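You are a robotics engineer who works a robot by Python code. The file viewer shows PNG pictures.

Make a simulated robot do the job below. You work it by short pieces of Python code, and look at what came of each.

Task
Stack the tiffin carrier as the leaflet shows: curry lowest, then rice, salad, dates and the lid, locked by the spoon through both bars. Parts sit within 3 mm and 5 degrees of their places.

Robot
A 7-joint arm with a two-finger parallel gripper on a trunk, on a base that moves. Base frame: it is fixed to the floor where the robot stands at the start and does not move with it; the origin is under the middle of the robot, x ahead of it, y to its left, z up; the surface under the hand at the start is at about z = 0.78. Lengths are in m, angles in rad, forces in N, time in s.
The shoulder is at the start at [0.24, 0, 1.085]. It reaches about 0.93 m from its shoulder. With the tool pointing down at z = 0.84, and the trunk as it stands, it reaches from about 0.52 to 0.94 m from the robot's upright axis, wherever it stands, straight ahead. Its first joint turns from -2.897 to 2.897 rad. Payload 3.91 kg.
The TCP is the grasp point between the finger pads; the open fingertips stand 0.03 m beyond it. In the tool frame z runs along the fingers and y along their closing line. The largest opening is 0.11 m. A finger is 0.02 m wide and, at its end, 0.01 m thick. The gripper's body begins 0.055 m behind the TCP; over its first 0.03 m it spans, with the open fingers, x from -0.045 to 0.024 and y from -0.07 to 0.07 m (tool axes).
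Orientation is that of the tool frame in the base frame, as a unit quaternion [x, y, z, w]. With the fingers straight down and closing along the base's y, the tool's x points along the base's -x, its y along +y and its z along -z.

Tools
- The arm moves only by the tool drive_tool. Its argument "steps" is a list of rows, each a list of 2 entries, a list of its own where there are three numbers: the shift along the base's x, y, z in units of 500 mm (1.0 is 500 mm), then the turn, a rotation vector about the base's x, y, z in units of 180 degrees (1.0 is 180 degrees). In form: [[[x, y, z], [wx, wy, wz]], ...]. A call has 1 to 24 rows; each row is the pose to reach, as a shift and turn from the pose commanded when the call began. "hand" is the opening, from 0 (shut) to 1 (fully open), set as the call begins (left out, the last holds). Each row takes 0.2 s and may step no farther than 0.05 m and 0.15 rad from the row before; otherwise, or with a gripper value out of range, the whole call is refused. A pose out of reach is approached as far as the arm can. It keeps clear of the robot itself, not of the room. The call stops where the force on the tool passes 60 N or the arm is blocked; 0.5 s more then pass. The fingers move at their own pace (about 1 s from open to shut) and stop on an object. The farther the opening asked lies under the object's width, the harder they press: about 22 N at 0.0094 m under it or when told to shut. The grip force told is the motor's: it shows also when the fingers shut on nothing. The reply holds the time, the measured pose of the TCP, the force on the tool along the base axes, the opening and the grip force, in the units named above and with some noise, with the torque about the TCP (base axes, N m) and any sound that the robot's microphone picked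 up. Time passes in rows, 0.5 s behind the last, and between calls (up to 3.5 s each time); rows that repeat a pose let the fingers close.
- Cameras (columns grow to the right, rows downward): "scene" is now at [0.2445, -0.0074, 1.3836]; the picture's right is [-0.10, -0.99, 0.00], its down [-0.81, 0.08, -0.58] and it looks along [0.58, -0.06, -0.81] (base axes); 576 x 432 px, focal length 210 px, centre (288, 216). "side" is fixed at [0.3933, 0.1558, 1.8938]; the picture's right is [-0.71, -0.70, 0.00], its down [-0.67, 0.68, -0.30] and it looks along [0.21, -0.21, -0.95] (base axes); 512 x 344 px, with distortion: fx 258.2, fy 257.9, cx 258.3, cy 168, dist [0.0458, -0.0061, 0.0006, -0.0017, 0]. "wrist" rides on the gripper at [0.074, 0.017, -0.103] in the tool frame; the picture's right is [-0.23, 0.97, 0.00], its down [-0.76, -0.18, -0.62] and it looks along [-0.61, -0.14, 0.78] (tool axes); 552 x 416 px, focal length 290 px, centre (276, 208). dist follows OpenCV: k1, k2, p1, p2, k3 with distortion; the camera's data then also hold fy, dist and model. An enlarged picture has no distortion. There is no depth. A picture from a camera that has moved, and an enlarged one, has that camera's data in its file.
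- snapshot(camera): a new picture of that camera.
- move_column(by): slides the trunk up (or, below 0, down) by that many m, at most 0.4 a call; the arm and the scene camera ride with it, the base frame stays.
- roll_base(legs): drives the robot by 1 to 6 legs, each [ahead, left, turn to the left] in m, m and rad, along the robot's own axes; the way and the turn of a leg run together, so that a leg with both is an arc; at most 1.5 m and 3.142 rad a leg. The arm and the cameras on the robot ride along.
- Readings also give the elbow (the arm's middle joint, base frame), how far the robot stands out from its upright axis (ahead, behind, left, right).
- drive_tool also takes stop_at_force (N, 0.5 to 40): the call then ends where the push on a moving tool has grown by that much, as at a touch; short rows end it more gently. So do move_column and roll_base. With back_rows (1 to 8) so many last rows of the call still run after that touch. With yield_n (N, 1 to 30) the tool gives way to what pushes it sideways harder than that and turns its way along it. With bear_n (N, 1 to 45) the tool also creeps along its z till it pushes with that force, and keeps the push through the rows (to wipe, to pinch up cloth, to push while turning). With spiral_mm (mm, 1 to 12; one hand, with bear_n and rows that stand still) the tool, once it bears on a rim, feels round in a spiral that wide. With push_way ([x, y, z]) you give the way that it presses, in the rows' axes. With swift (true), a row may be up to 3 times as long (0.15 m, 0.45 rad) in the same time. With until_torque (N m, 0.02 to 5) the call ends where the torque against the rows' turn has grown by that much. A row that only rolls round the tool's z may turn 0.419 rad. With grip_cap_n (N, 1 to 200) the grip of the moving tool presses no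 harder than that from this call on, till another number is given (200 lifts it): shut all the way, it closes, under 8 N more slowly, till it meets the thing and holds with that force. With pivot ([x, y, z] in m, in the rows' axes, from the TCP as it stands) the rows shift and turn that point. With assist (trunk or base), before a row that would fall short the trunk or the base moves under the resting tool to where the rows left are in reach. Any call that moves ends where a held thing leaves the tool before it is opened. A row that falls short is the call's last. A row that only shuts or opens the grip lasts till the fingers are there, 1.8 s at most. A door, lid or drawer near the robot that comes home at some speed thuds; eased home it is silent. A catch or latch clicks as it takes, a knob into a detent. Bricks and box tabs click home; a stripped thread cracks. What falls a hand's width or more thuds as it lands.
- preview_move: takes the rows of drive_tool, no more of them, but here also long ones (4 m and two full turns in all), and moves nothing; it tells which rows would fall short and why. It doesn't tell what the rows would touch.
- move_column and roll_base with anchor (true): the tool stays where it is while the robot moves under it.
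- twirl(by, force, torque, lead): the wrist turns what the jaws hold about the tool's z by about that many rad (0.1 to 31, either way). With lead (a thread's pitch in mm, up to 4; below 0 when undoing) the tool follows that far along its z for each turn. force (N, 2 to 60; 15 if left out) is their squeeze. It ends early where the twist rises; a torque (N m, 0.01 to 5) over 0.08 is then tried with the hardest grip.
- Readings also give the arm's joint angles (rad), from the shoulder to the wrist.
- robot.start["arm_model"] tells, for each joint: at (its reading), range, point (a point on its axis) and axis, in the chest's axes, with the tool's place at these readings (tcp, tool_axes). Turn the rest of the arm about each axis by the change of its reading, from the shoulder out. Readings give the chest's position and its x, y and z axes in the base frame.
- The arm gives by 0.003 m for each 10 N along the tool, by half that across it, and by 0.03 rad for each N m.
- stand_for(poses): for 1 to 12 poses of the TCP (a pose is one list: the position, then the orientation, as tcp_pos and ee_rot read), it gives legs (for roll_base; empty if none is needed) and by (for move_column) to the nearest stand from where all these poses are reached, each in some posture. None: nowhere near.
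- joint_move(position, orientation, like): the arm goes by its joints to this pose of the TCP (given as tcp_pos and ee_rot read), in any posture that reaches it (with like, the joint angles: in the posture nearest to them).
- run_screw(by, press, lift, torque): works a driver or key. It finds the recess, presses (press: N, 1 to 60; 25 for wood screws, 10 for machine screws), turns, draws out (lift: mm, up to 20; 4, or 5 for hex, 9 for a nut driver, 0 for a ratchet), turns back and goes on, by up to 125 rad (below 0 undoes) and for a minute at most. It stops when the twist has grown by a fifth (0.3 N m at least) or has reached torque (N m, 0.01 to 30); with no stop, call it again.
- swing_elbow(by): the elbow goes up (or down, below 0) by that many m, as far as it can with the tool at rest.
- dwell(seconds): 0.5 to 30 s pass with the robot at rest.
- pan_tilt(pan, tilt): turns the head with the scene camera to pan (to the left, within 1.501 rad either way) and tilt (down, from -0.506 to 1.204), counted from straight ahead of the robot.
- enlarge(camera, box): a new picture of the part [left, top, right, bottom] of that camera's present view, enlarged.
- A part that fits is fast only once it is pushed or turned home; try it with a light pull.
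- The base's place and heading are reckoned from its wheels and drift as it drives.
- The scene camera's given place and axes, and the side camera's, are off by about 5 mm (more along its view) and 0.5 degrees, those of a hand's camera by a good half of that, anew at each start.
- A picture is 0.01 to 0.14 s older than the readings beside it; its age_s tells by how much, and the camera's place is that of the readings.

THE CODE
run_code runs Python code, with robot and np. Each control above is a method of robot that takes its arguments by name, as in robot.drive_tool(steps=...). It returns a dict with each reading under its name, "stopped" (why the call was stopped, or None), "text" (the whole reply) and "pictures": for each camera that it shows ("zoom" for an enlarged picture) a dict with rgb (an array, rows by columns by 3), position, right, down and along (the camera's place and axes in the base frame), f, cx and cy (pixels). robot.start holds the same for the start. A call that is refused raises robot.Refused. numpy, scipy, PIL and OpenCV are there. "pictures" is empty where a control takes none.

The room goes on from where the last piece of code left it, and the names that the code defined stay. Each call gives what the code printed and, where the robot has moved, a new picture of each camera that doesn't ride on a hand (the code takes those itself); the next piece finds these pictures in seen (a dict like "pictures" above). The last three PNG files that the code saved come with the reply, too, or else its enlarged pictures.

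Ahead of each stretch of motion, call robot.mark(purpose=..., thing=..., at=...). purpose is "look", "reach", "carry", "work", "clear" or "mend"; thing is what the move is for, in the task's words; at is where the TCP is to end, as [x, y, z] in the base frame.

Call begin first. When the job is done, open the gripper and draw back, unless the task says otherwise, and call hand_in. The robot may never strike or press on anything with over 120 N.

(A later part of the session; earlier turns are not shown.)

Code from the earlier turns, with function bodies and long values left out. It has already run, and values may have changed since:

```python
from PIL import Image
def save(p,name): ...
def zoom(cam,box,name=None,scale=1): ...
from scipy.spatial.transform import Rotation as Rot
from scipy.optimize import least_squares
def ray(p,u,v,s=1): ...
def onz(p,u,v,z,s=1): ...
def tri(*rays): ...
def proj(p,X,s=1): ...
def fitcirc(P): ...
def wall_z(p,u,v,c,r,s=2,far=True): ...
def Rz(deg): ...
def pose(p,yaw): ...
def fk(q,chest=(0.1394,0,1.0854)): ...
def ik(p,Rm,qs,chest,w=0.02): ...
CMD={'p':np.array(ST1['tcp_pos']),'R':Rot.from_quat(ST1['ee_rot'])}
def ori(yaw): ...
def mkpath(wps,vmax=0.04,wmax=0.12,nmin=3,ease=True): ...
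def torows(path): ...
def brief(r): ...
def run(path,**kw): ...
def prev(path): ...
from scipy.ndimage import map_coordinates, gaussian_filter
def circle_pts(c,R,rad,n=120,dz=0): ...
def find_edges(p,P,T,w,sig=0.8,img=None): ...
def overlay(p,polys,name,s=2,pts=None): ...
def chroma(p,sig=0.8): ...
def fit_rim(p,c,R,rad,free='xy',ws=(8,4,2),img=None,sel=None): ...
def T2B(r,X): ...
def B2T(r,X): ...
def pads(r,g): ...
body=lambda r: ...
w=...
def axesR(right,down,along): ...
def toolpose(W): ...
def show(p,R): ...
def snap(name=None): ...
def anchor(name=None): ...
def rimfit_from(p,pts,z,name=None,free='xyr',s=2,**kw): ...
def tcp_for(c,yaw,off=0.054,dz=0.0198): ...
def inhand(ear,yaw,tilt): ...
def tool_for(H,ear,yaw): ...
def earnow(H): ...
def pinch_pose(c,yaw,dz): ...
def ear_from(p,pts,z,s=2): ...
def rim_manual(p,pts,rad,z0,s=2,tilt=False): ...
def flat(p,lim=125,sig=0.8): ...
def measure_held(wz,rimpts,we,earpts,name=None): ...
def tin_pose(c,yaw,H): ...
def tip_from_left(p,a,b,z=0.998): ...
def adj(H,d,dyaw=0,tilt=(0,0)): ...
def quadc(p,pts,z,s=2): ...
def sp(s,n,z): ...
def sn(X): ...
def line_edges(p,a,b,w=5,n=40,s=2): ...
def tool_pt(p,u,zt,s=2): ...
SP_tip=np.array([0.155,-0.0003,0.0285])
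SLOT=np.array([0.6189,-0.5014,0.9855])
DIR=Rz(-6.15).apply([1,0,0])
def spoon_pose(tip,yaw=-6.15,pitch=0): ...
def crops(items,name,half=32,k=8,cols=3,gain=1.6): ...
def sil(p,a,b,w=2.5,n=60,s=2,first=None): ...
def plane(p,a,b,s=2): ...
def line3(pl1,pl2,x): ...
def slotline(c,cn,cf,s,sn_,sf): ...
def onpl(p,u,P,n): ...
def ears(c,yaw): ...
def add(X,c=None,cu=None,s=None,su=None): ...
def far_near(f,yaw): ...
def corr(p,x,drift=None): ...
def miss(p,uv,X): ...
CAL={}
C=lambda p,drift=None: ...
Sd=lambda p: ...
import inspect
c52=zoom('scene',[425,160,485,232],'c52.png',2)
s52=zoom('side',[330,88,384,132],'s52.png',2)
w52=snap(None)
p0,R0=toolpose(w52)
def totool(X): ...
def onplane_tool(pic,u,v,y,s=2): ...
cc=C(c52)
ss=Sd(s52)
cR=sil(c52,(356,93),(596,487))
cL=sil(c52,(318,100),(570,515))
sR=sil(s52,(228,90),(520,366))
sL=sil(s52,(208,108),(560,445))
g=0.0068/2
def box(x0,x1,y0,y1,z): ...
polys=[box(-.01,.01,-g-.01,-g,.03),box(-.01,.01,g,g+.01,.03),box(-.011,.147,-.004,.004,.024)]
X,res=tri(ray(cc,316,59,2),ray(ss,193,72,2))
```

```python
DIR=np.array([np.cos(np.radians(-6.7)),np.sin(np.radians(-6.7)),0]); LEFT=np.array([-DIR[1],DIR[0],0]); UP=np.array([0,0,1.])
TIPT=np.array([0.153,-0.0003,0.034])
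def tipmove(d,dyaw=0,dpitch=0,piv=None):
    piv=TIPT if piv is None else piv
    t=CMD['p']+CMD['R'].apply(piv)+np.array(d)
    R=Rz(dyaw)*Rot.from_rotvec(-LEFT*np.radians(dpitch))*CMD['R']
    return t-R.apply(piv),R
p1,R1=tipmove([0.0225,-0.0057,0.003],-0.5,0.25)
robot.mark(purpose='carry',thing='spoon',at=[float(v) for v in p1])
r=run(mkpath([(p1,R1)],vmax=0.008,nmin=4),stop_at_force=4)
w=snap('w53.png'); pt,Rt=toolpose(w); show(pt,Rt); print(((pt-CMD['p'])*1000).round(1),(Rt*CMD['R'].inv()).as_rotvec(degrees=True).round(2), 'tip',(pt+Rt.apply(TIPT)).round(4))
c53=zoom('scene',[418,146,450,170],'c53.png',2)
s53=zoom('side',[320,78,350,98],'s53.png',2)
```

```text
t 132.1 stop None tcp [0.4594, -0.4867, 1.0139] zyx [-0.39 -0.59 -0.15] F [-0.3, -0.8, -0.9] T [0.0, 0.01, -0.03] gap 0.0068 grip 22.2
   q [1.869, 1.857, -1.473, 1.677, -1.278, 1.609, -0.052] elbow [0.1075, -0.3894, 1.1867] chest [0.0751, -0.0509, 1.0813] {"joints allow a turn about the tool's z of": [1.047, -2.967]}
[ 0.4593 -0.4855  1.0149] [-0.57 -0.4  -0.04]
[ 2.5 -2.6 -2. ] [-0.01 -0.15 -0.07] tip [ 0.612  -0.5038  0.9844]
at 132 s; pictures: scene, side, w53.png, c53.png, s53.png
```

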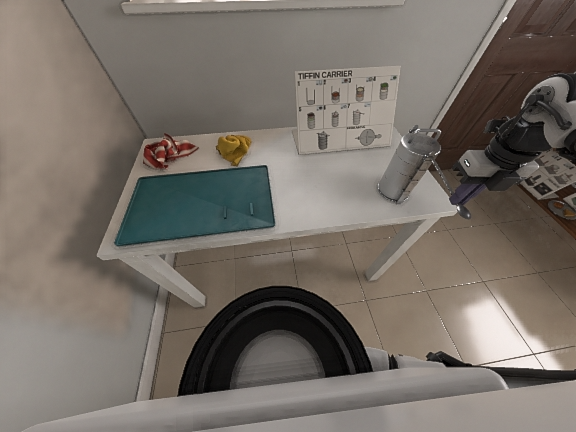

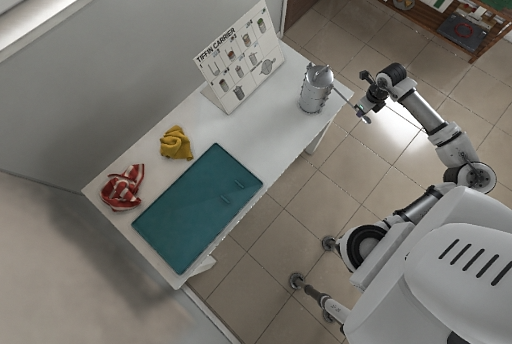

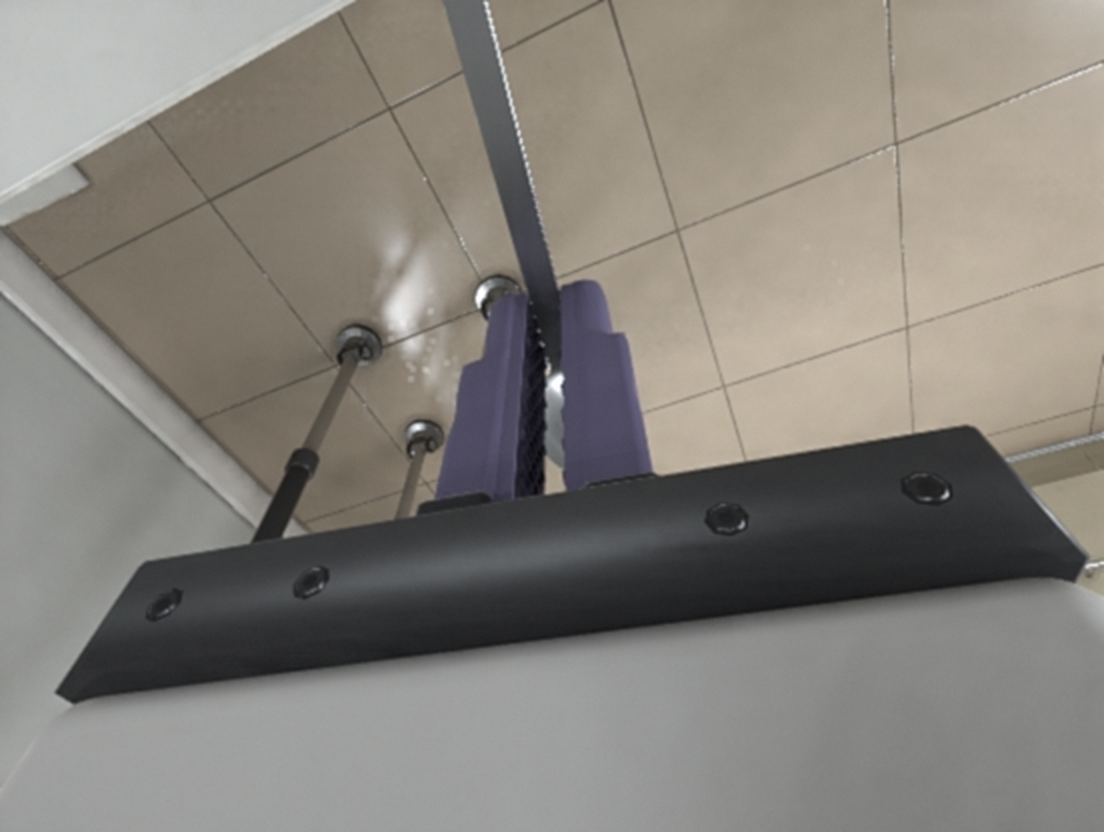

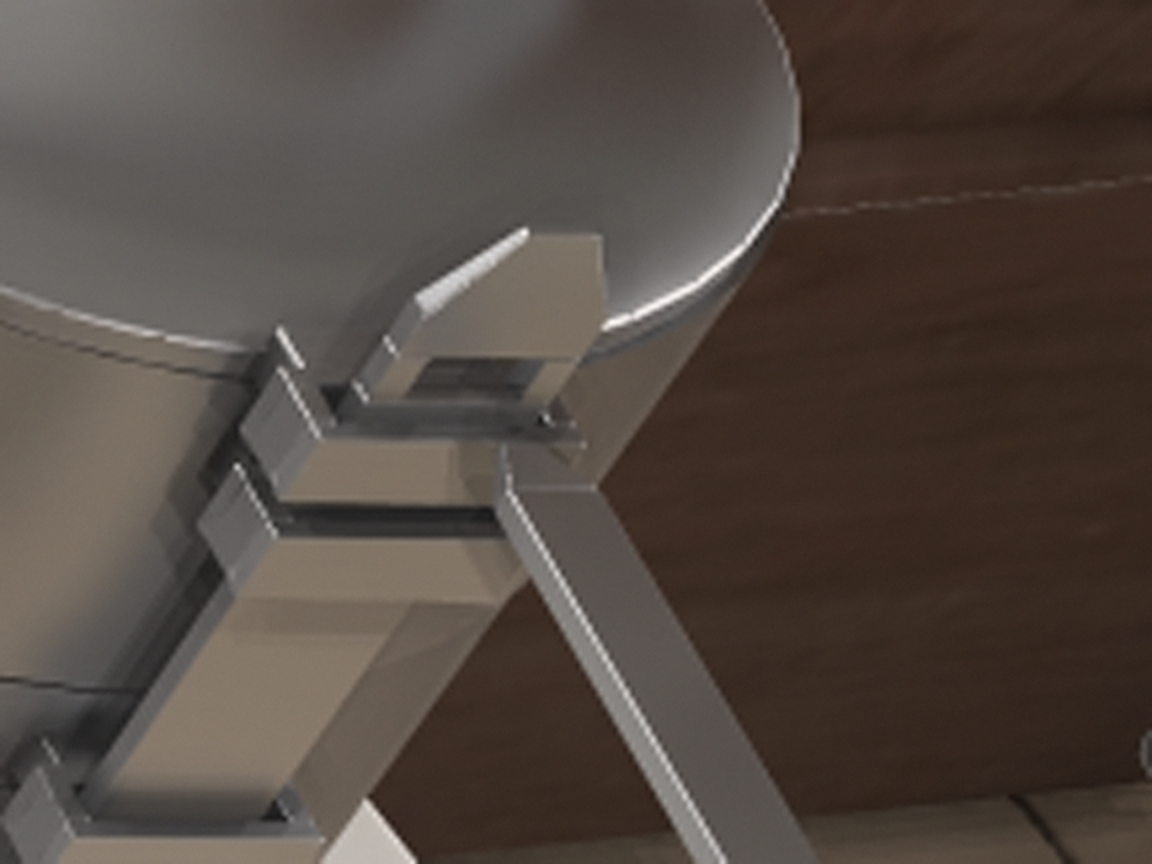

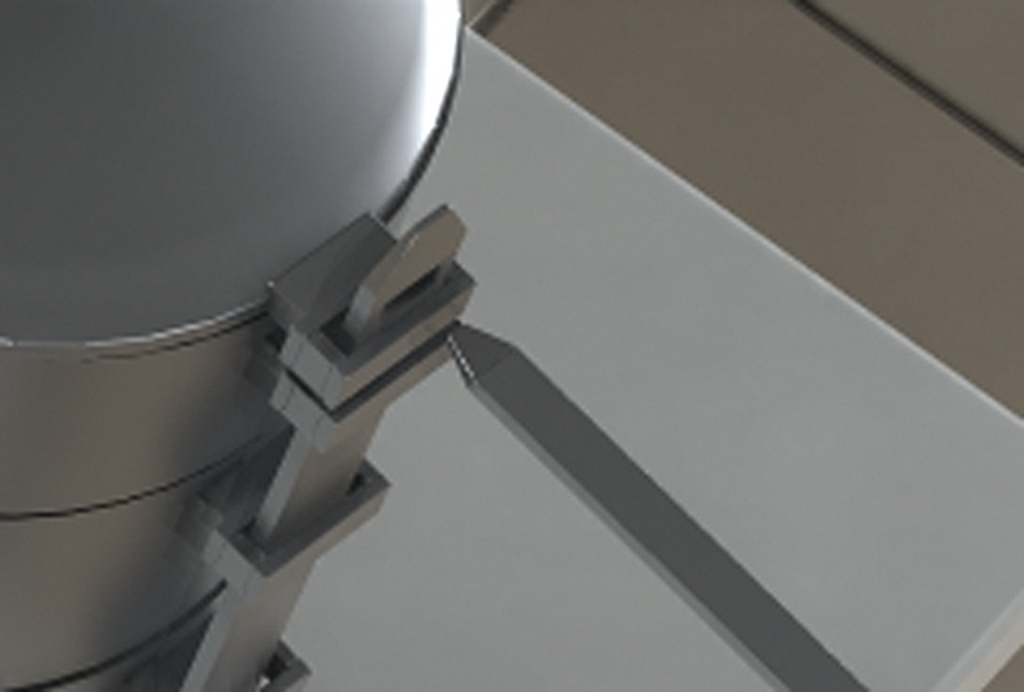

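```python
crops([(c53,(431,357),'c slotL'),(c53,(571,360),'c slotR'),(c53,(513,487),'c shL'),(c53,(598,488),'c shR'),(s53,(385,305),'s slotL'),(s53,(438,265),'s slotR'),(s53,(474,381),'s shL'),(s53,(520,348),'s shR')],'k.png',half=24,k=8,cols=4,gain=1.8)
cc=C(c53); ss=Sd(s53)
def T2(a,b,nm=''):
    X,res=tri(ray(cc,*a,2),ray(ss,*b,2)); print(nm,X.round(4),res); return X
A=T2((431,357),(385,305),'slotL');B=T2((571,360),(438,265),'slotR');E=T2((513,487),(474,381),'shL');F=T2((598,488),(520,348),'shR')
G=T2((528,232),(419,224),'bartipL');H=T2((600,236),(446,206),'bartipR')
d=(E+F)/2-(A+B)/2; print('along,left,up',(np.array([d@DIR,d@LEFT,d[2]])*1000).round(1))
```

```text
slotL [ 0.6181 -0.4969  0.9874] [0.0012, 0.0012]
slotR [ 0.6168 -0.5078  0.987 ] [0.0023, 0.0023]
shL [ 0.6034 -0.4978  0.9853] [0.0013, 0.0013]
shR [ 0.6023 -0.5051  0.9855] [0.001, 0.001]
bartipL [ 0.6198 -0.5004  0.9989] [0.0009, 0.0009]
bartipR [ 0.619  -0.5057  0.9986] [0.0015, 0.0015]
along,left,up [-14.6  -0.8  -1.7]
at 132 s; pictures: k.png
```

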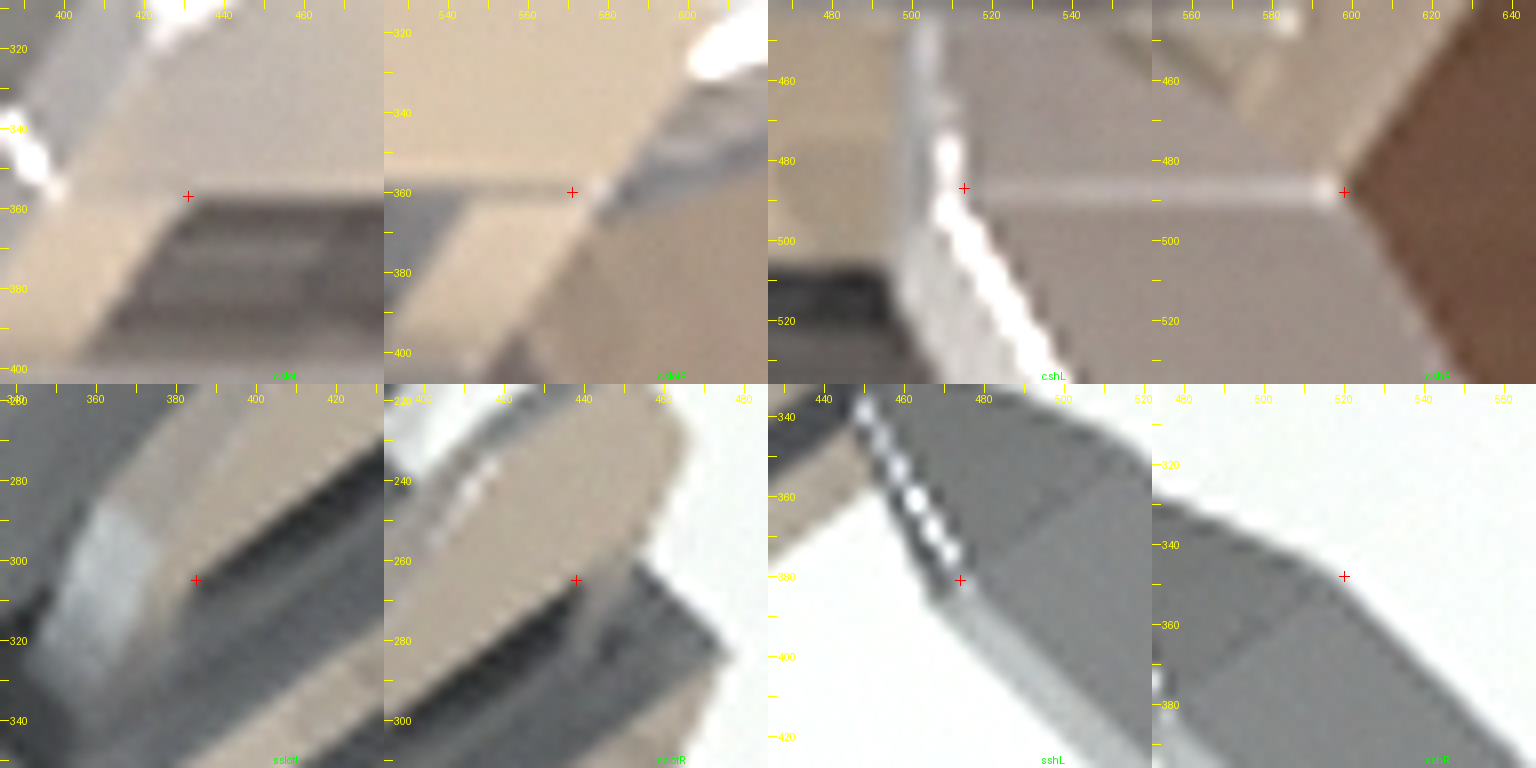

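```python
A=T2((433,358),(385,305),'slotL');B=T2((547,359.5),(439,265),'slotR');E=T2((510,487.5),(473.5,381),'shL');F=T2((597,487.5),(518,349),'shR')
d=(E+F)/2-(A+B)/2; print('along,left,up',(np.array([d@DIR,d@LEFT,d[2]])*1000).round(1), np.linalg.norm(A-B),np.linalg.norm(E-F))
e1=T2((326,436),(345,378),'earL'); e2=T2((584,443),(476,283),'earR')
d=(e1+e2)/2-(A+B)/2; print('ear',(np.array([d@DIR,d@LEFT,d[2]])*1000).round(1), np.linalg.norm(e1-e2))
```

```text
slotL [ 0.6181 -0.4971  0.9872] [0.0013, 0.0013]
slotR [ 0.617  -0.5067  0.9872] [0.0014, 0.0014]
shL [ 0.6035 -0.4977  0.9852] [0.0012, 0.0012]
shR [ 0.6024 -0.505   0.9855] [0.0011, 0.0011]
along,left,up [-14.6  -1.1  -1.8] 0.009623258968809978 0.007308911671532156
earL [ 0.6164 -0.49    0.9808] [0.0014, 0.0014]
earR [ 0.6136 -0.5125  0.9805] [0.0012, 0.0012]
ear [-2.6  0.3 -6.6] 0.022682318123422588
at 132 s; pictures: none, as the robot has not moved
```

```python
pa,Ra=tipmove(DIR*0.005+LEFT*0.0011+UP*0.0010,0,0.1)
pb=pa+DIR*0.025
robot.mark(purpose='work',thing='spoon',at=[float(v) for v in pb])
path=[(CMD['p']+(pa-CMD['p'])*0.5,Ra),(pa,Ra)]+[(pa+DIR*d,Ra) for d in (0.003,0.006,0.009,0.013,0.017,0.021,0.025)]
r=run(path,stop_at_force=3.5)
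def status(n):
    w=snap(n); pt,Rt=toolpose(w); show(pt,Rt); print(((pt-CMD['p'])*1000).round(1),(Rt*CMD['R'].inv()).as_rotvec(degrees=True).round(2), 'tip',(pt+Rt.apply(TIPT)).round(4)); return w
w54=status(None)
c54=zoom('scene',[414,142,450,169],'c54.png',2)
s54=zoom('side',[314,74,350,98],'s54.png',2)
```

```text
t 134.4 stop None tcp [0.4879, -0.4897, 1.0155] zyx [-0.51 -0.59 -0.15] F [0.1, -0.3, -0.2] T [0.01, 0.03, -0.04] gap 0.0068 grip 21.8
   q [1.785, 1.857, -1.494, 1.602, -1.283, 1.613, -0.047] elbow [0.1339, -0.3932, 1.1839] chest [0.0751, -0.0509, 1.0813] {"joints allow a turn about the tool's z of": [1.222, -2.967]}
[ 0.488  -0.489   1.0143] [-0.41 -0.47 -0.18]
[ 1.2 -3.8 -3.4] [-0.13 -0.12  0.09] tip [ 0.6407 -0.507   0.984 ]
at 134 s; pictures: scene, side, c54.png, s54.png
```

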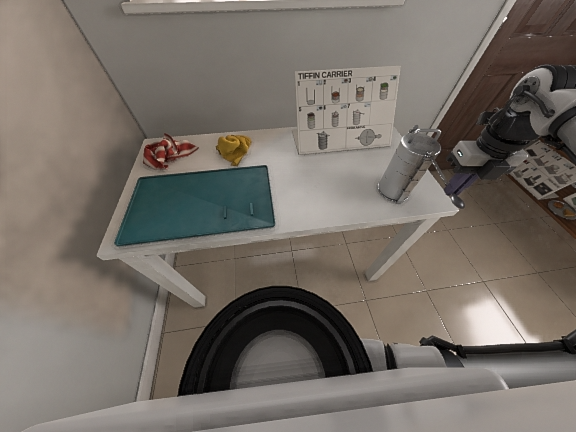

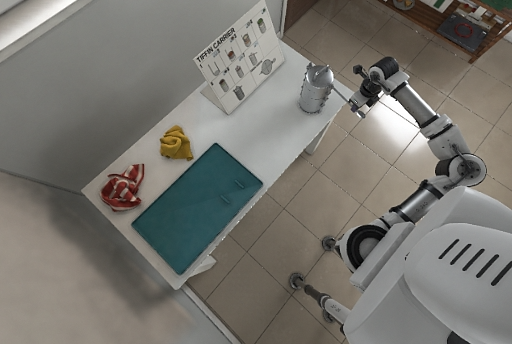

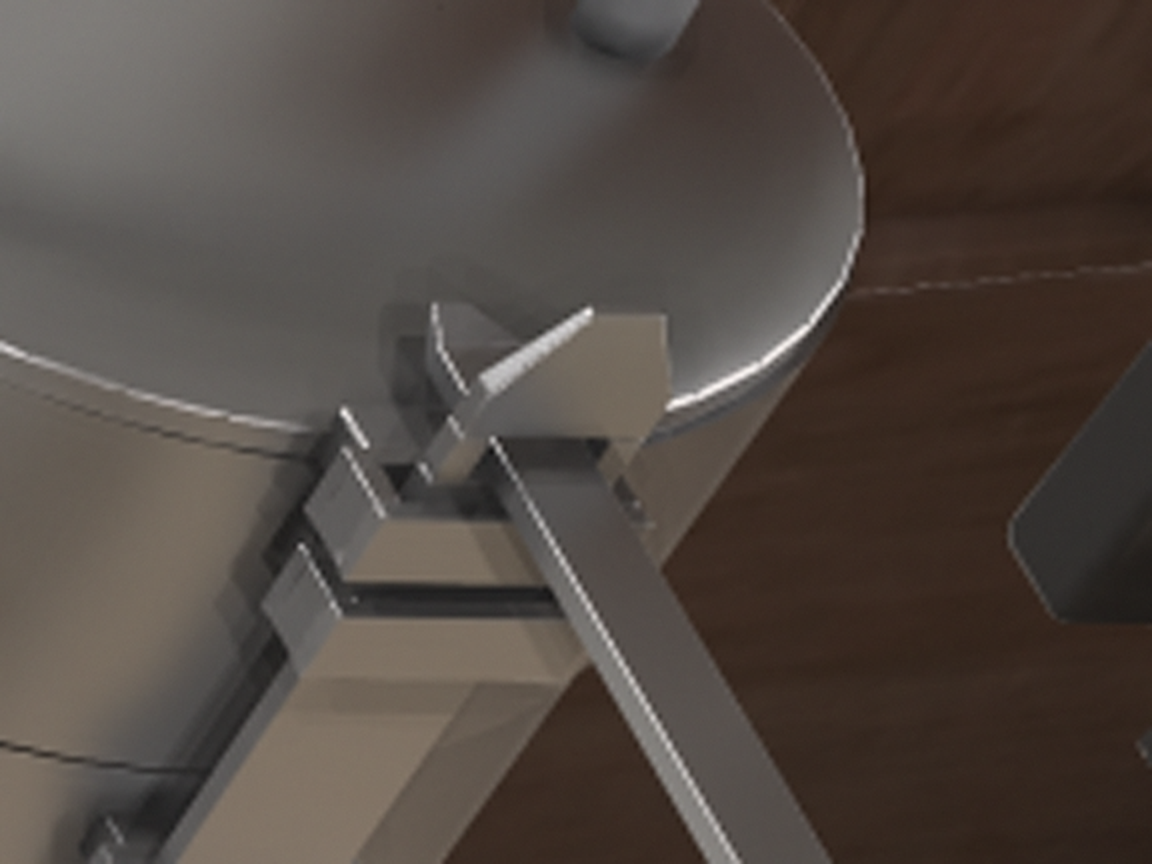

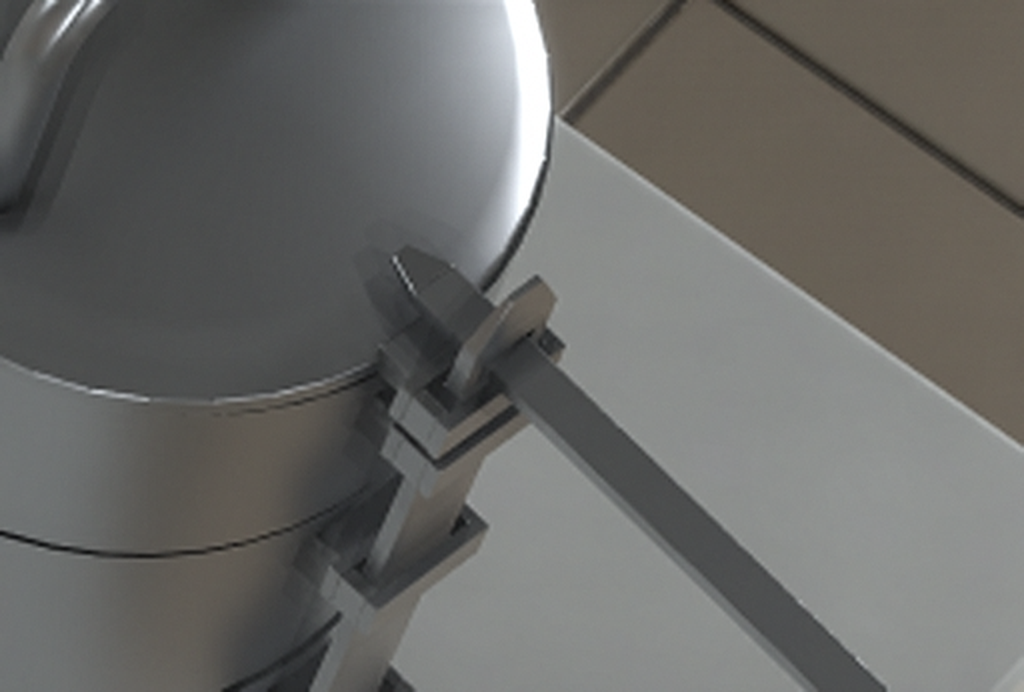

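```python
c55=zoom('scene',[402,122,462,194],'c55.png',2)
s55=zoom('side',[302,58,362,110],'s55.png',2)
print(c55['rgb'].shape,s55['rgb'].shape)
```

```text
(432, 576, 3) (346, 512, 3)
at 134 s; pictures: c55.png, s55.png
```

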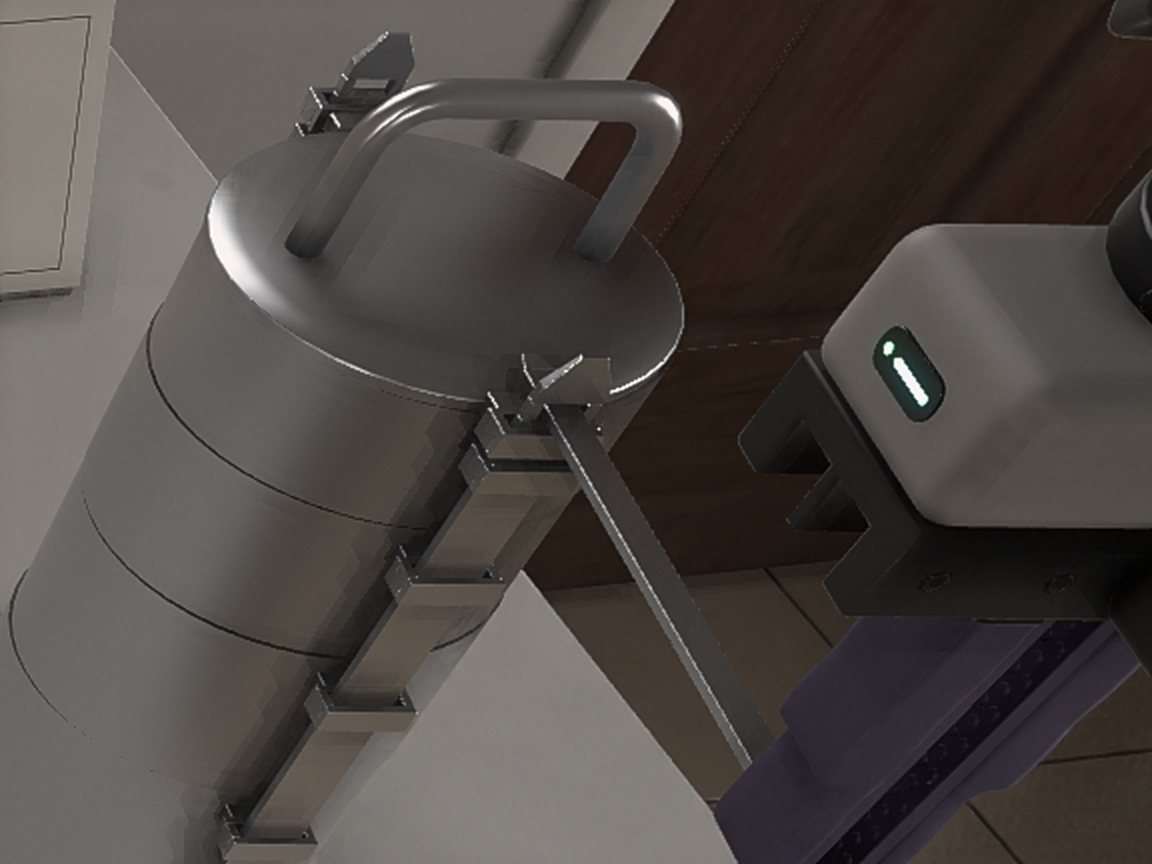

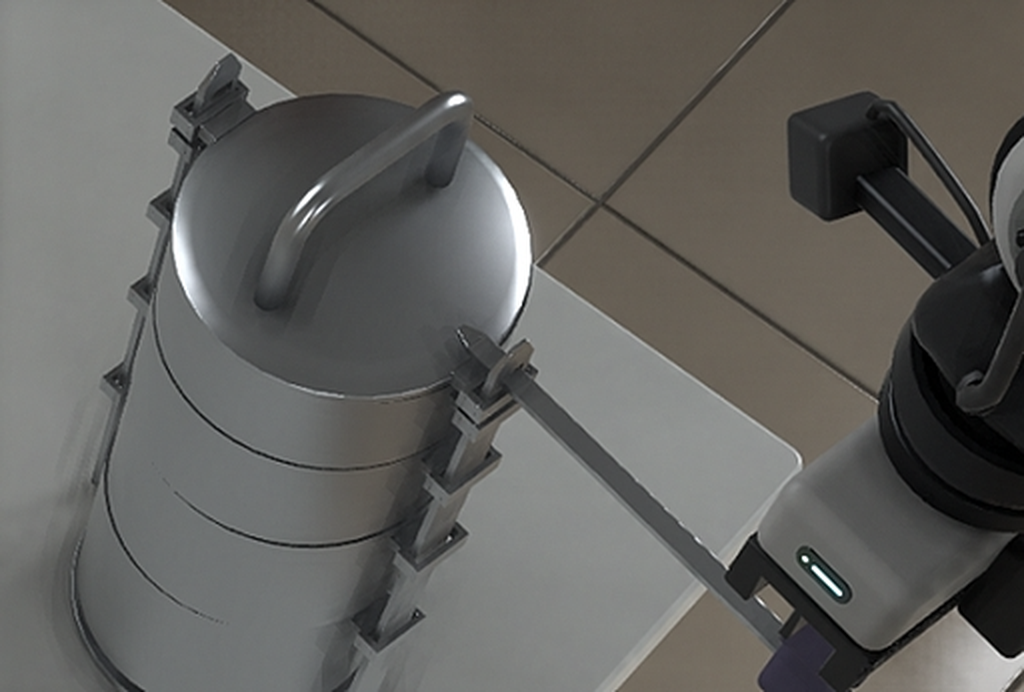

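```python
cc=C(c55); ss=Sd(s55)
cR=sil(c55,(604,447),(768,728)); sR=sil(s55,(545,392),(722,562)); print(cR,sR)
crops([(c55,(356,80),'c farL'),(c55,(388,80),'c farR'),(c55,(549,404),'c nearL'),(c55,(591,405),'c nearR'),(s55,(212,100),'s farL'),(s55,(232,85),'s farR'),(s55,(501,383),'s nearL'),(s55,(521,367),'s nearR')],'k.png',half=24,k=8,cols=4,gain=1.8)
def plane(pic,e):
    o,d1=ray(pic,*e[0],2); _,d2=ray(pic,*e[1],2); n=np.cross(d1,d2); n/=np.linalg.norm(n); n*=np.sign(n@LEFT); return o,n
for nm,pic,e,far,near in [('c',cc,cR,(388,80),(591,405)),('s',ss,sR,(232,85),(521,367))]:
    o,n=plane(pic,e); 
    f=onz(pic,*far,0.9867,2); ne=onz(pic,*near,0.9872,2)
    print(nm,'normal (left,up)',round(n@LEFT,3),round(n[2],3),'edge minus slotR corner along normal: near',round(-(ne-o)@n*1000,2),'far',round(-(f-o)@n*1000,2))
```

```text
(array([604.3655, 446.7867]), array([768.4935, 727.712 ]), 0.97) (array([545.2068, 391.7847]), array([720.5714, 563.4874]), 0.98)
c normal (left,up) 0.695 -0.719 edge minus slotR corner along normal: near 1.77 far -0.38
s normal (left,up) 0.823 -0.568 edge minus slotR corner along normal: near 0.22 far 0.02
at 134 s; pictures: k.png
```

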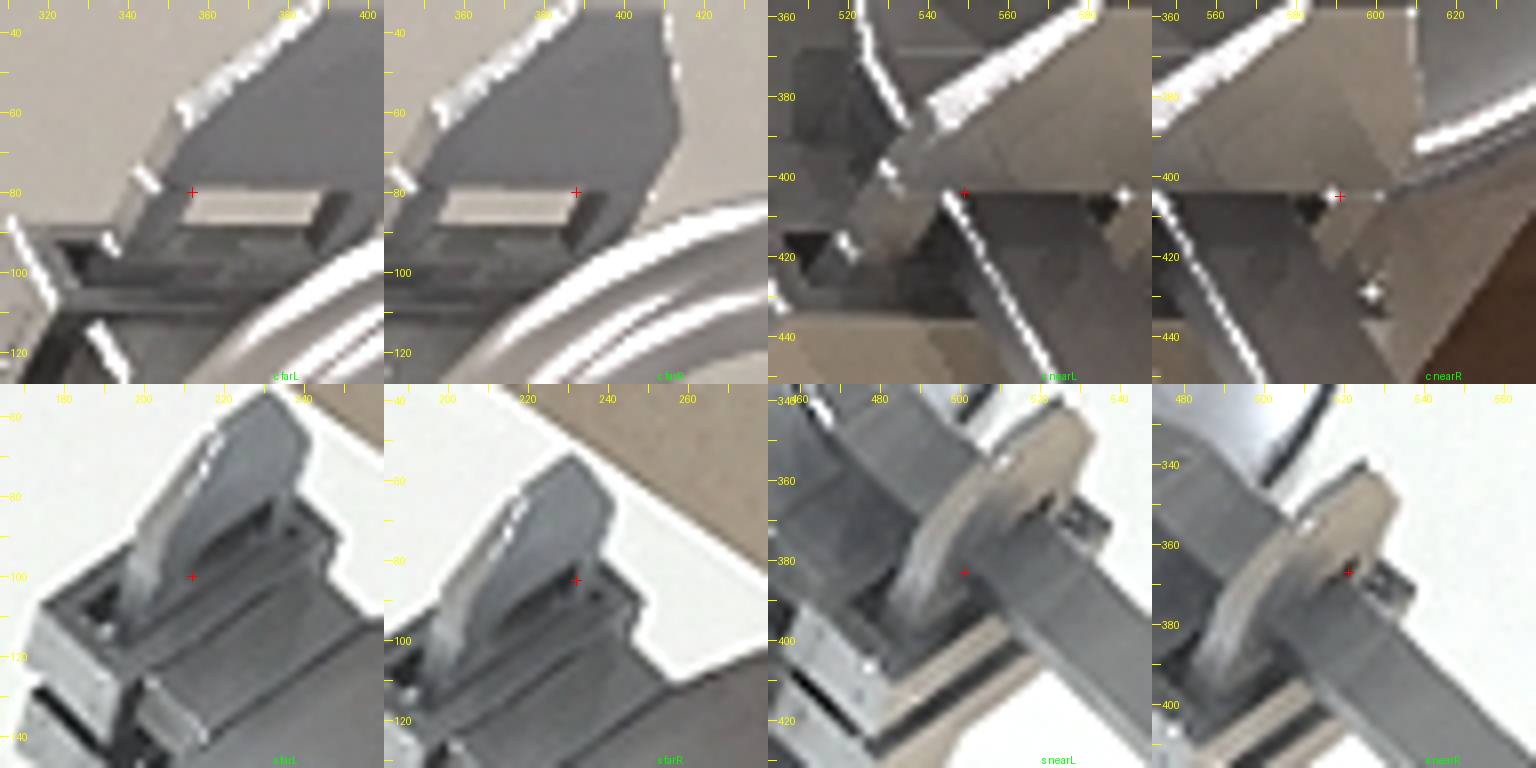

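```python
for nm,pic,e,far,near in [('c',cc,cR,(395.5,79),(589,404.5)),('s',ss,sR,(233,81),(523,362.5))]:
    o,n=plane(pic,e); 
    f=onz(pic,*far,0.9867,2); ne=onz(pic,*near,0.9872,2)
    print(nm,'normal (left,up)',round(n@LEFT,3),round(n[2],3),'near',round(-(ne-o)@n*1000,2),'far',round(-(f-o)@n*1000,2),'(ideal 1.2)')
f=T2((395.5,79),(233,81),'farR'); ne=T2((589,404.5),(523,362.5),'nearR'); d=f-ne; print(np.degrees(np.arctan2(d[1],d[0])),np.degrees(d[2]/0.131))
```

```text
c normal (left,up) 0.695 -0.719 near 1.5 far 1.09 (ideal 1.2)
s normal (left,up) 0.823 -0.568 near 1.51 far 1.05 (ideal 1.2)
farR [ 0.7474 -0.5227  0.9869] [0.0014, 0.0014]
nearR [ 0.6171 -0.5071  0.9871] [0.0013, 0.0013]
-6.804348704341544 -0.09194498237730629
at 134 s; pictures: none, as the robot has not moved
```

```python
pb=CMD['p']+DIR*0.06+UP*0.0002
robot.mark(purpose='work',thing='spoon',at=[float(v) for v in pb])
r=run(mkpath([(pb,CMD['R'])],vmax=0.005),stop_at_force=3.5)
w56=status('w56.png')
c56=zoom('scene',[402,122,452,176],'c56.png',2)
s56=zoom('side',[302,58,352,100],'s56.png',2)
```

```text
t 137.6 stop None tcp [0.5479, -0.4959, 1.016] zyx [-0.51 -0.59 -0.15] F [1.2, -0.3, -1.0] T [0.03, 0.03, -0.01] gap 0.0068 grip 22.1
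   q [1.606, 1.852, -1.534, 1.415, -1.3, 1.623, -0.058] elbow [0.1976, -0.3957, 1.1848] chest [0.0752, -0.0509, 1.0813] {"joints allow a turn about the tool's z of": [1.745, -2.967]}
[ 0.5492 -0.4947  1.0146] [-0.51 -0.5  -0.16]
[ 2.9 -2.4 -3.3] [-0.12 -0.15 -0.01] tip [ 0.7019 -0.5129  0.9843]
at 138 s; pictures: scene, side, w56.png, c56.png, s56.png
```

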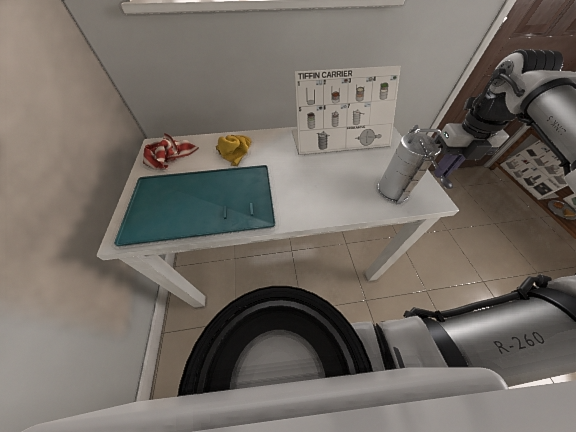

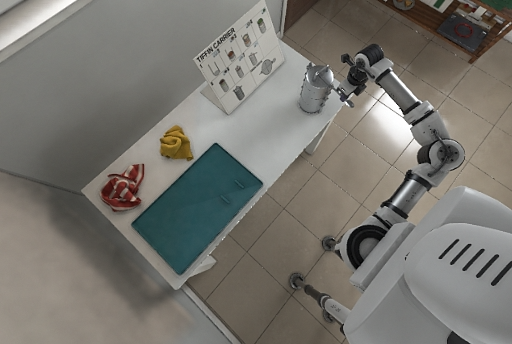

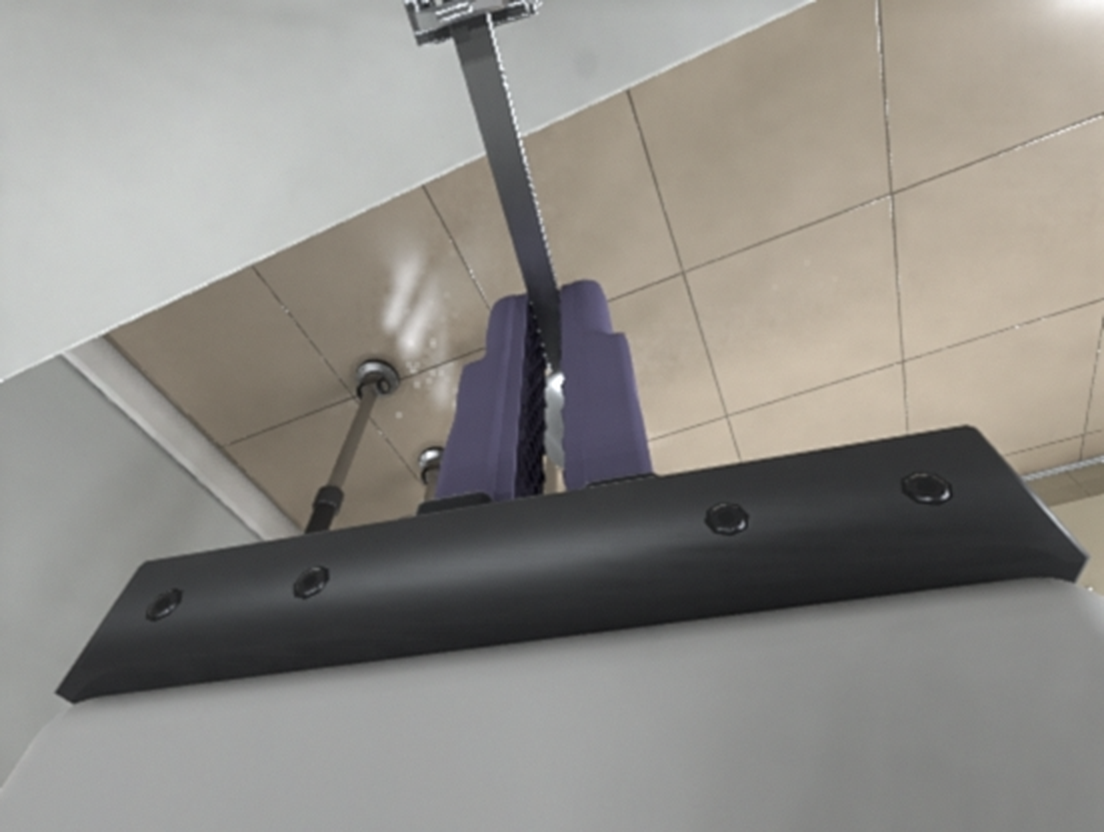

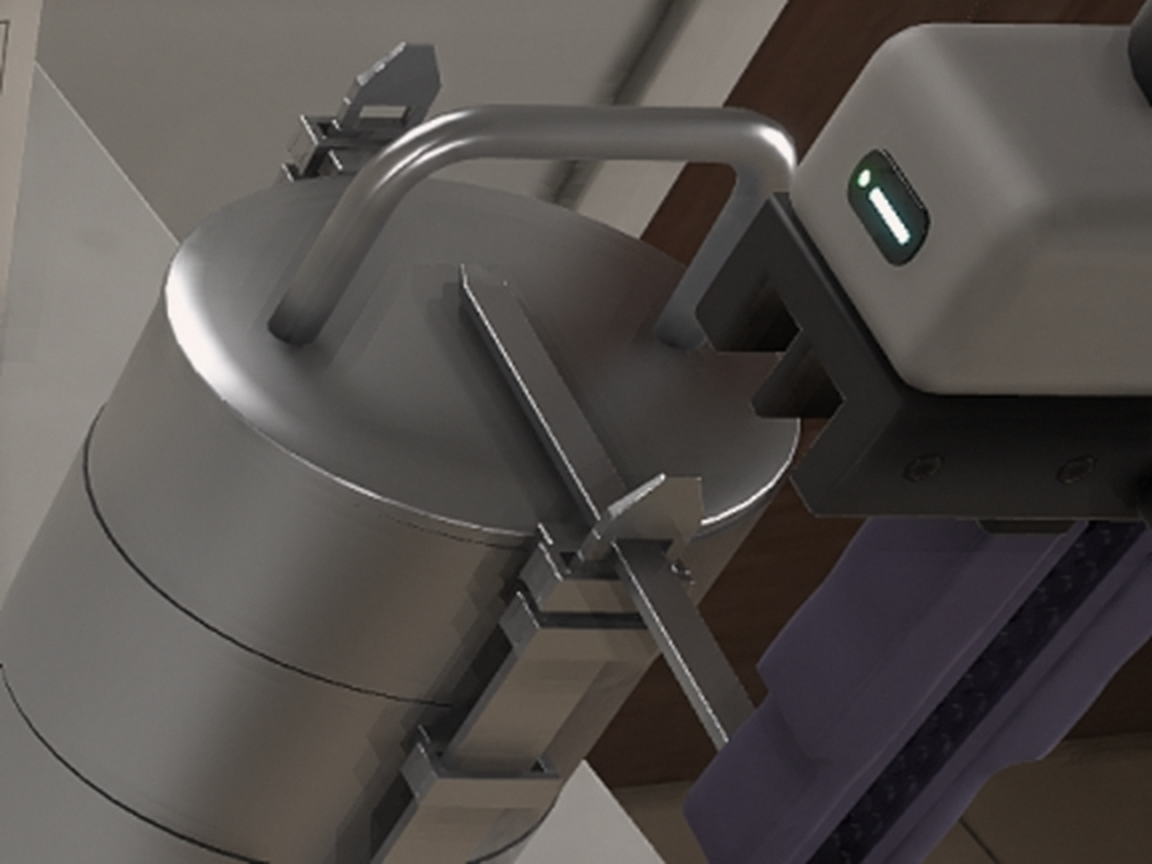

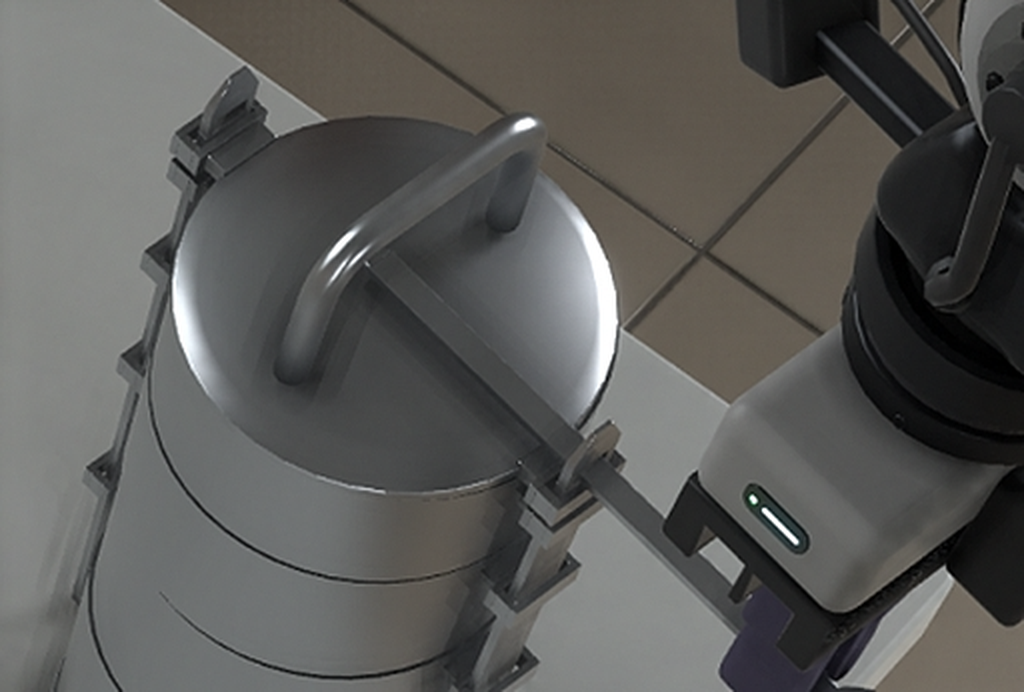

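```python
cc=C(c56); ss=Sd(s56)
def ridge(p,a,b,w=4,n=80,s=2):
    im=gaussian_filter(p['rgb'].astype(float).sum(2),0.7)
    a=np.array(a,float)/s; b=np.array(b,float)/s; t=(b-a)/np.linalg.norm(b-a); nn=np.array([-t[1],t[0]]); L=np.linalg.norm(b-a)
    sv=np.arange(-w,w+.01,0.125); K=np.linspace(0,L,n); o=[]
    for k in K:
        pr=0
        for dk in (-2,-1,0,1,2):
            xy=a+t*(k+dk)+sv[:,None]*nn; pr=pr+map_coordinates(im,[xy[:,1]-.5,xy[:,0]-.5],order=3,mode='nearest',prefilter=False)
        o.append(sv[np.argmax(pr)])
    o=np.array(o); r=least_squares(lambda c:c[0]+c[1]*K/L-o,[np.median(o),0],loss='cauchy',f_scale=0.3); c=r.x
    return (a+nn*c[0])*s,(b+nn*(c[0]+c[1]))*s,round(float(np.mean(np.abs(r.fun)<0.5)),2)
cLr=ridge(c56,(468,289),(724,742)); cR=sil(c56,(512,291),(748,700)); sR=sil(s56,(394,256),(660,518)); print(cLr,cR,sR)
crops([(c56,(361,105),'c farL'),(c56,(411,105),'c farR'),(c56,(466,284),'c shL'),(c56,(506,284),'c shR'),(c56,(614,539),'c nearL'),(c56,(672,539),'c nearR'),(s56,(248,100),'s farR'),(s56,(608,449),'s nearR')],'k.png',half=24,k=8,cols=4,gain=1.8)
for nm,pic,e,far,near in [('c',cc,cR,(411,105),(672,539)),('s',ss,sR,(248,100),(608,449))]:
    o,n=plane(pic,e); 
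    f=onz(pic,*far,0.9867,2); ne=onz(pic,*near,0.9872,2)
    print(nm,'normal (left,up)',round(n@LEFT,3),round(n[2],3),'near',round(-(ne-o)@n*1000,2),'far',round(-(f-o)@n*1000,2),'(ideal 1.2)')
zw=zoom('wrist',[190,0,290,60],'zw.png',2)
```

```text
(array([467.7861, 289.1209]), array([726.4149, 740.6353]), 0.97) (array([510.9659, 291.5967]), array([750.4642, 698.5781]), 0.77) (array([395.9827, 253.987 ]), array([661.9013, 516.0697]), 0.75)
c normal (left,up) 0.694 -0.72 near 1.86 far 1.34 (ideal 1.2)
s normal (left,up) 0.823 -0.567 near 2.24 far 1.34 (ideal 1.2)
at 138 s; pictures: k.png, zw.png
```

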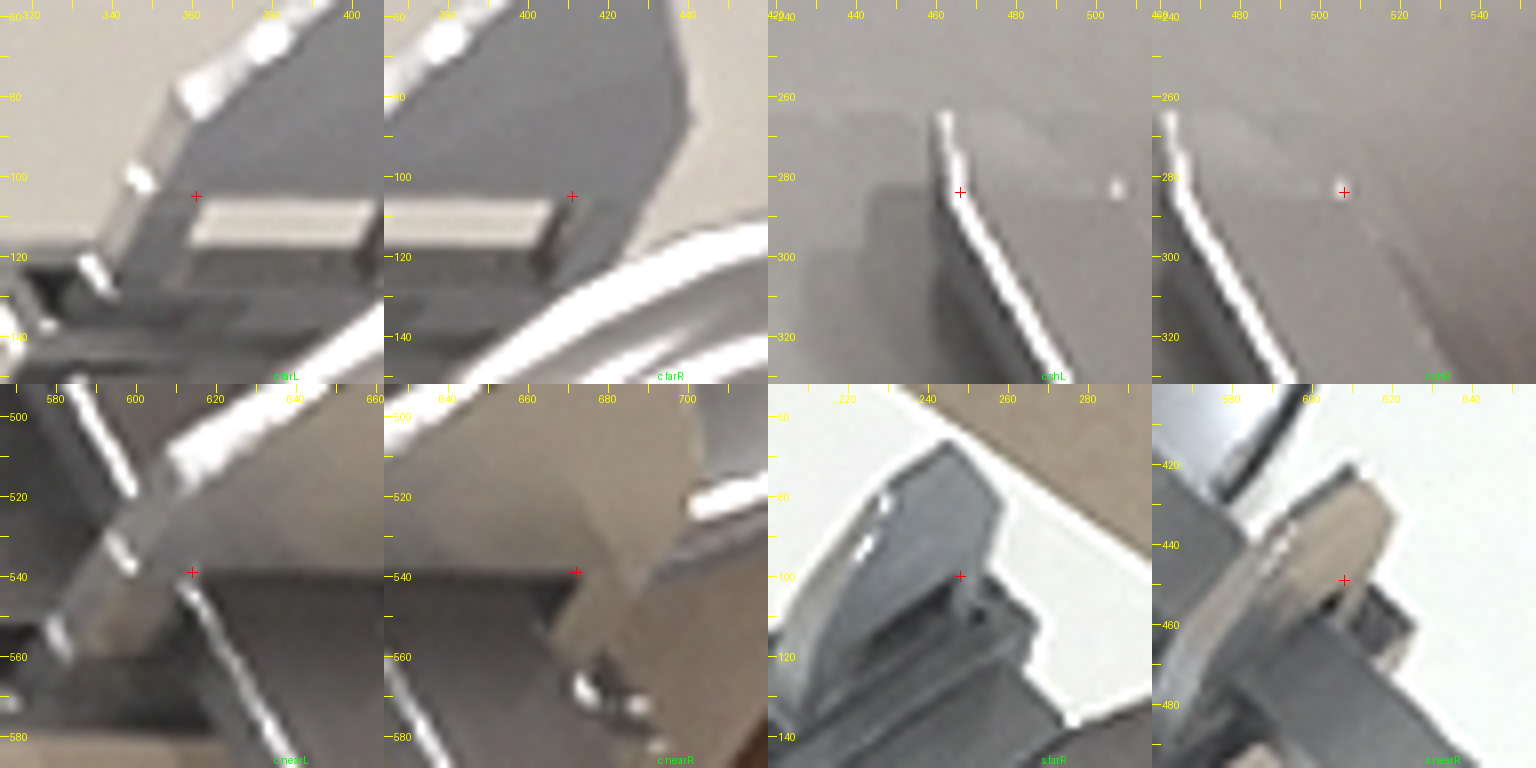

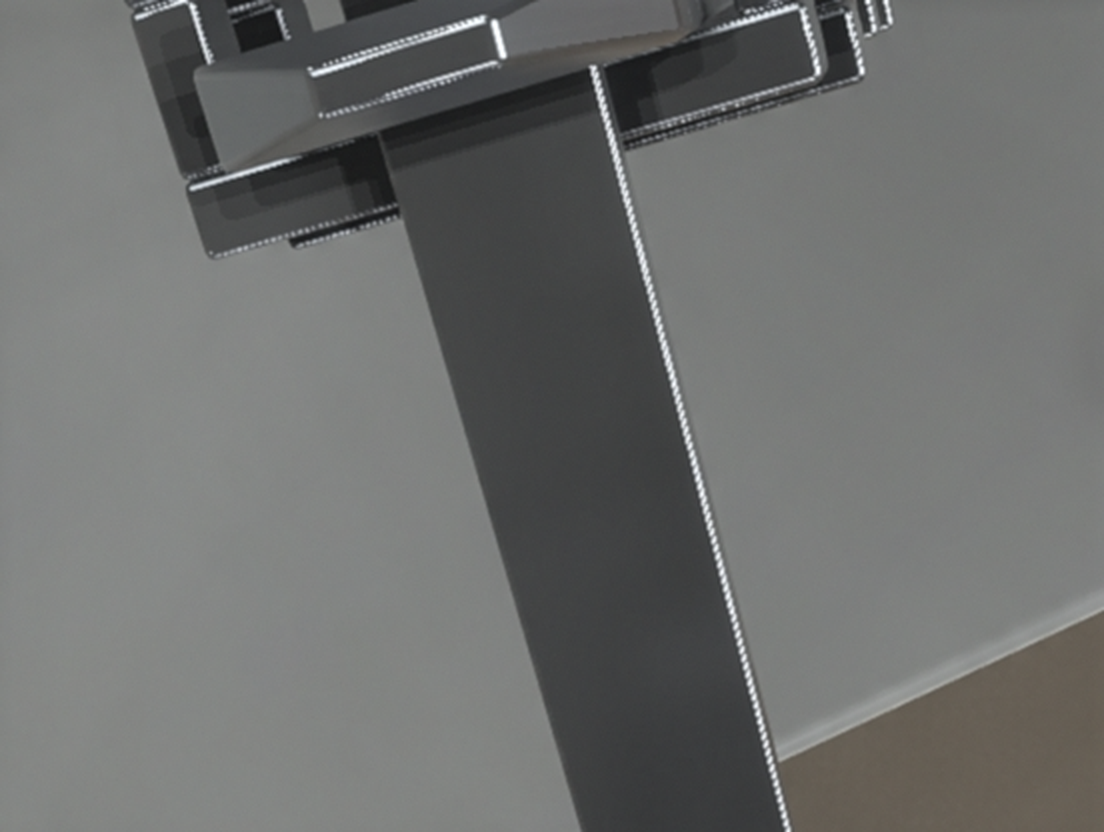

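```python
p0,R0=toolpose(w56)
print(np.array(zw['position'])-np.array(w56['position']))
def wtool(pic,u,v,z,s=2):
    o,d=ray(pic,u,v,s); o=totool(o); d=R0.inv().apply(d); return o+d*(z-o[2])/d[2]
for z in (0.031,0.035):
    print('ear outer L,R',wtool(zw,210,257,z).round(4),wtool(zw,822,78,z).round(4),'bar tip',wtool(zw,405,68,z-0.02).round(4),'handle',wtool(zw,400,215,z-.005).round(4),wtool(zw,620,145,z-.005).round(4))
print('dates ear',wtool(zw,863,76,0.04).round(4))
sh=onz(cc,486,284,0.9858,2); fa=onz(cc,386,105,0.9867,2); ne=onz(cc,642,539,0.9872,2); print('shoulder to far face',(fa-sh)@DIR,'near face to shoulder',(sh-ne)@DIR)
```

```text
[0. 0. 0.]
ear outer L,R [ 0.0661 -0.0116  0.031 ] [0.0663 0.0109 0.031 ] bar tip [ 0.0704 -0.      0.011 ] handle [ 0.0661 -0.0038  0.026 ] [0.0663 0.0041 0.026 ]
ear outer L,R [ 0.0659 -0.0125  0.035 ] [0.066  0.0107 0.035 ] bar tip [ 0.0703 -0.0006  0.015 ] handle [ 0.0658 -0.0045  0.03  ] [0.0661 0.0036 0.03  ]
dates ear [0.0655 0.012  0.04  ]
shoulder to far face 0.056790859956470964 near face to shoulder 0.0751420277646222
at 138 s; pictures: none, as the robot has not moved
```

```python
pb=CMD['p']+DIR*0.055+UP*0.0004-LEFT*0.0003
robot.mark(purpose='work',thing='spoon',at=[float(v) for v in pb])
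ps=CMD['p'].copy(); fr=np.cumsum([2,4,5,5,5,5,5,5,4,3,3,2.5,2.5,2,2])/55
r=run([(ps+(pb-ps)*f,CMD['R']) for f in fr],stop_at_force=3.5)
w57=status('w57.png')
c57=zoom('scene',[408,122,432,140],'c57.png',2)
s57=zoom('side',[303,58,327,74],'s57.png',2)
```

```text
t 141.0 stop None tcp [0.6024, -0.5012, 1.0153] zyx [ 0.12 -0.09  0.01] F [-0.8, -0.3, 0.3] T [0.01, 0.0, 0.0] gap 0.0068 grip 21.7
   q [1.438, 1.84, -1.571, 1.215, -1.318, 1.641, -0.096] elbow [0.2545, -0.3927, 1.1784] chest [0.0751, -0.0509, 1.0813] {"joints allow a turn about the tool's z of": [3.142, -2.793]}
[ 0.6022 -0.5     1.0163] [ 0.04  0.03 -0.02]
[ 1.3 -1.1 -2. ] [-0.14 -0.12  0.03] tip [ 0.7549 -0.5182  0.986 ]
at 141 s; pictures: scene, side, w57.png, c57.png, s57.png
```

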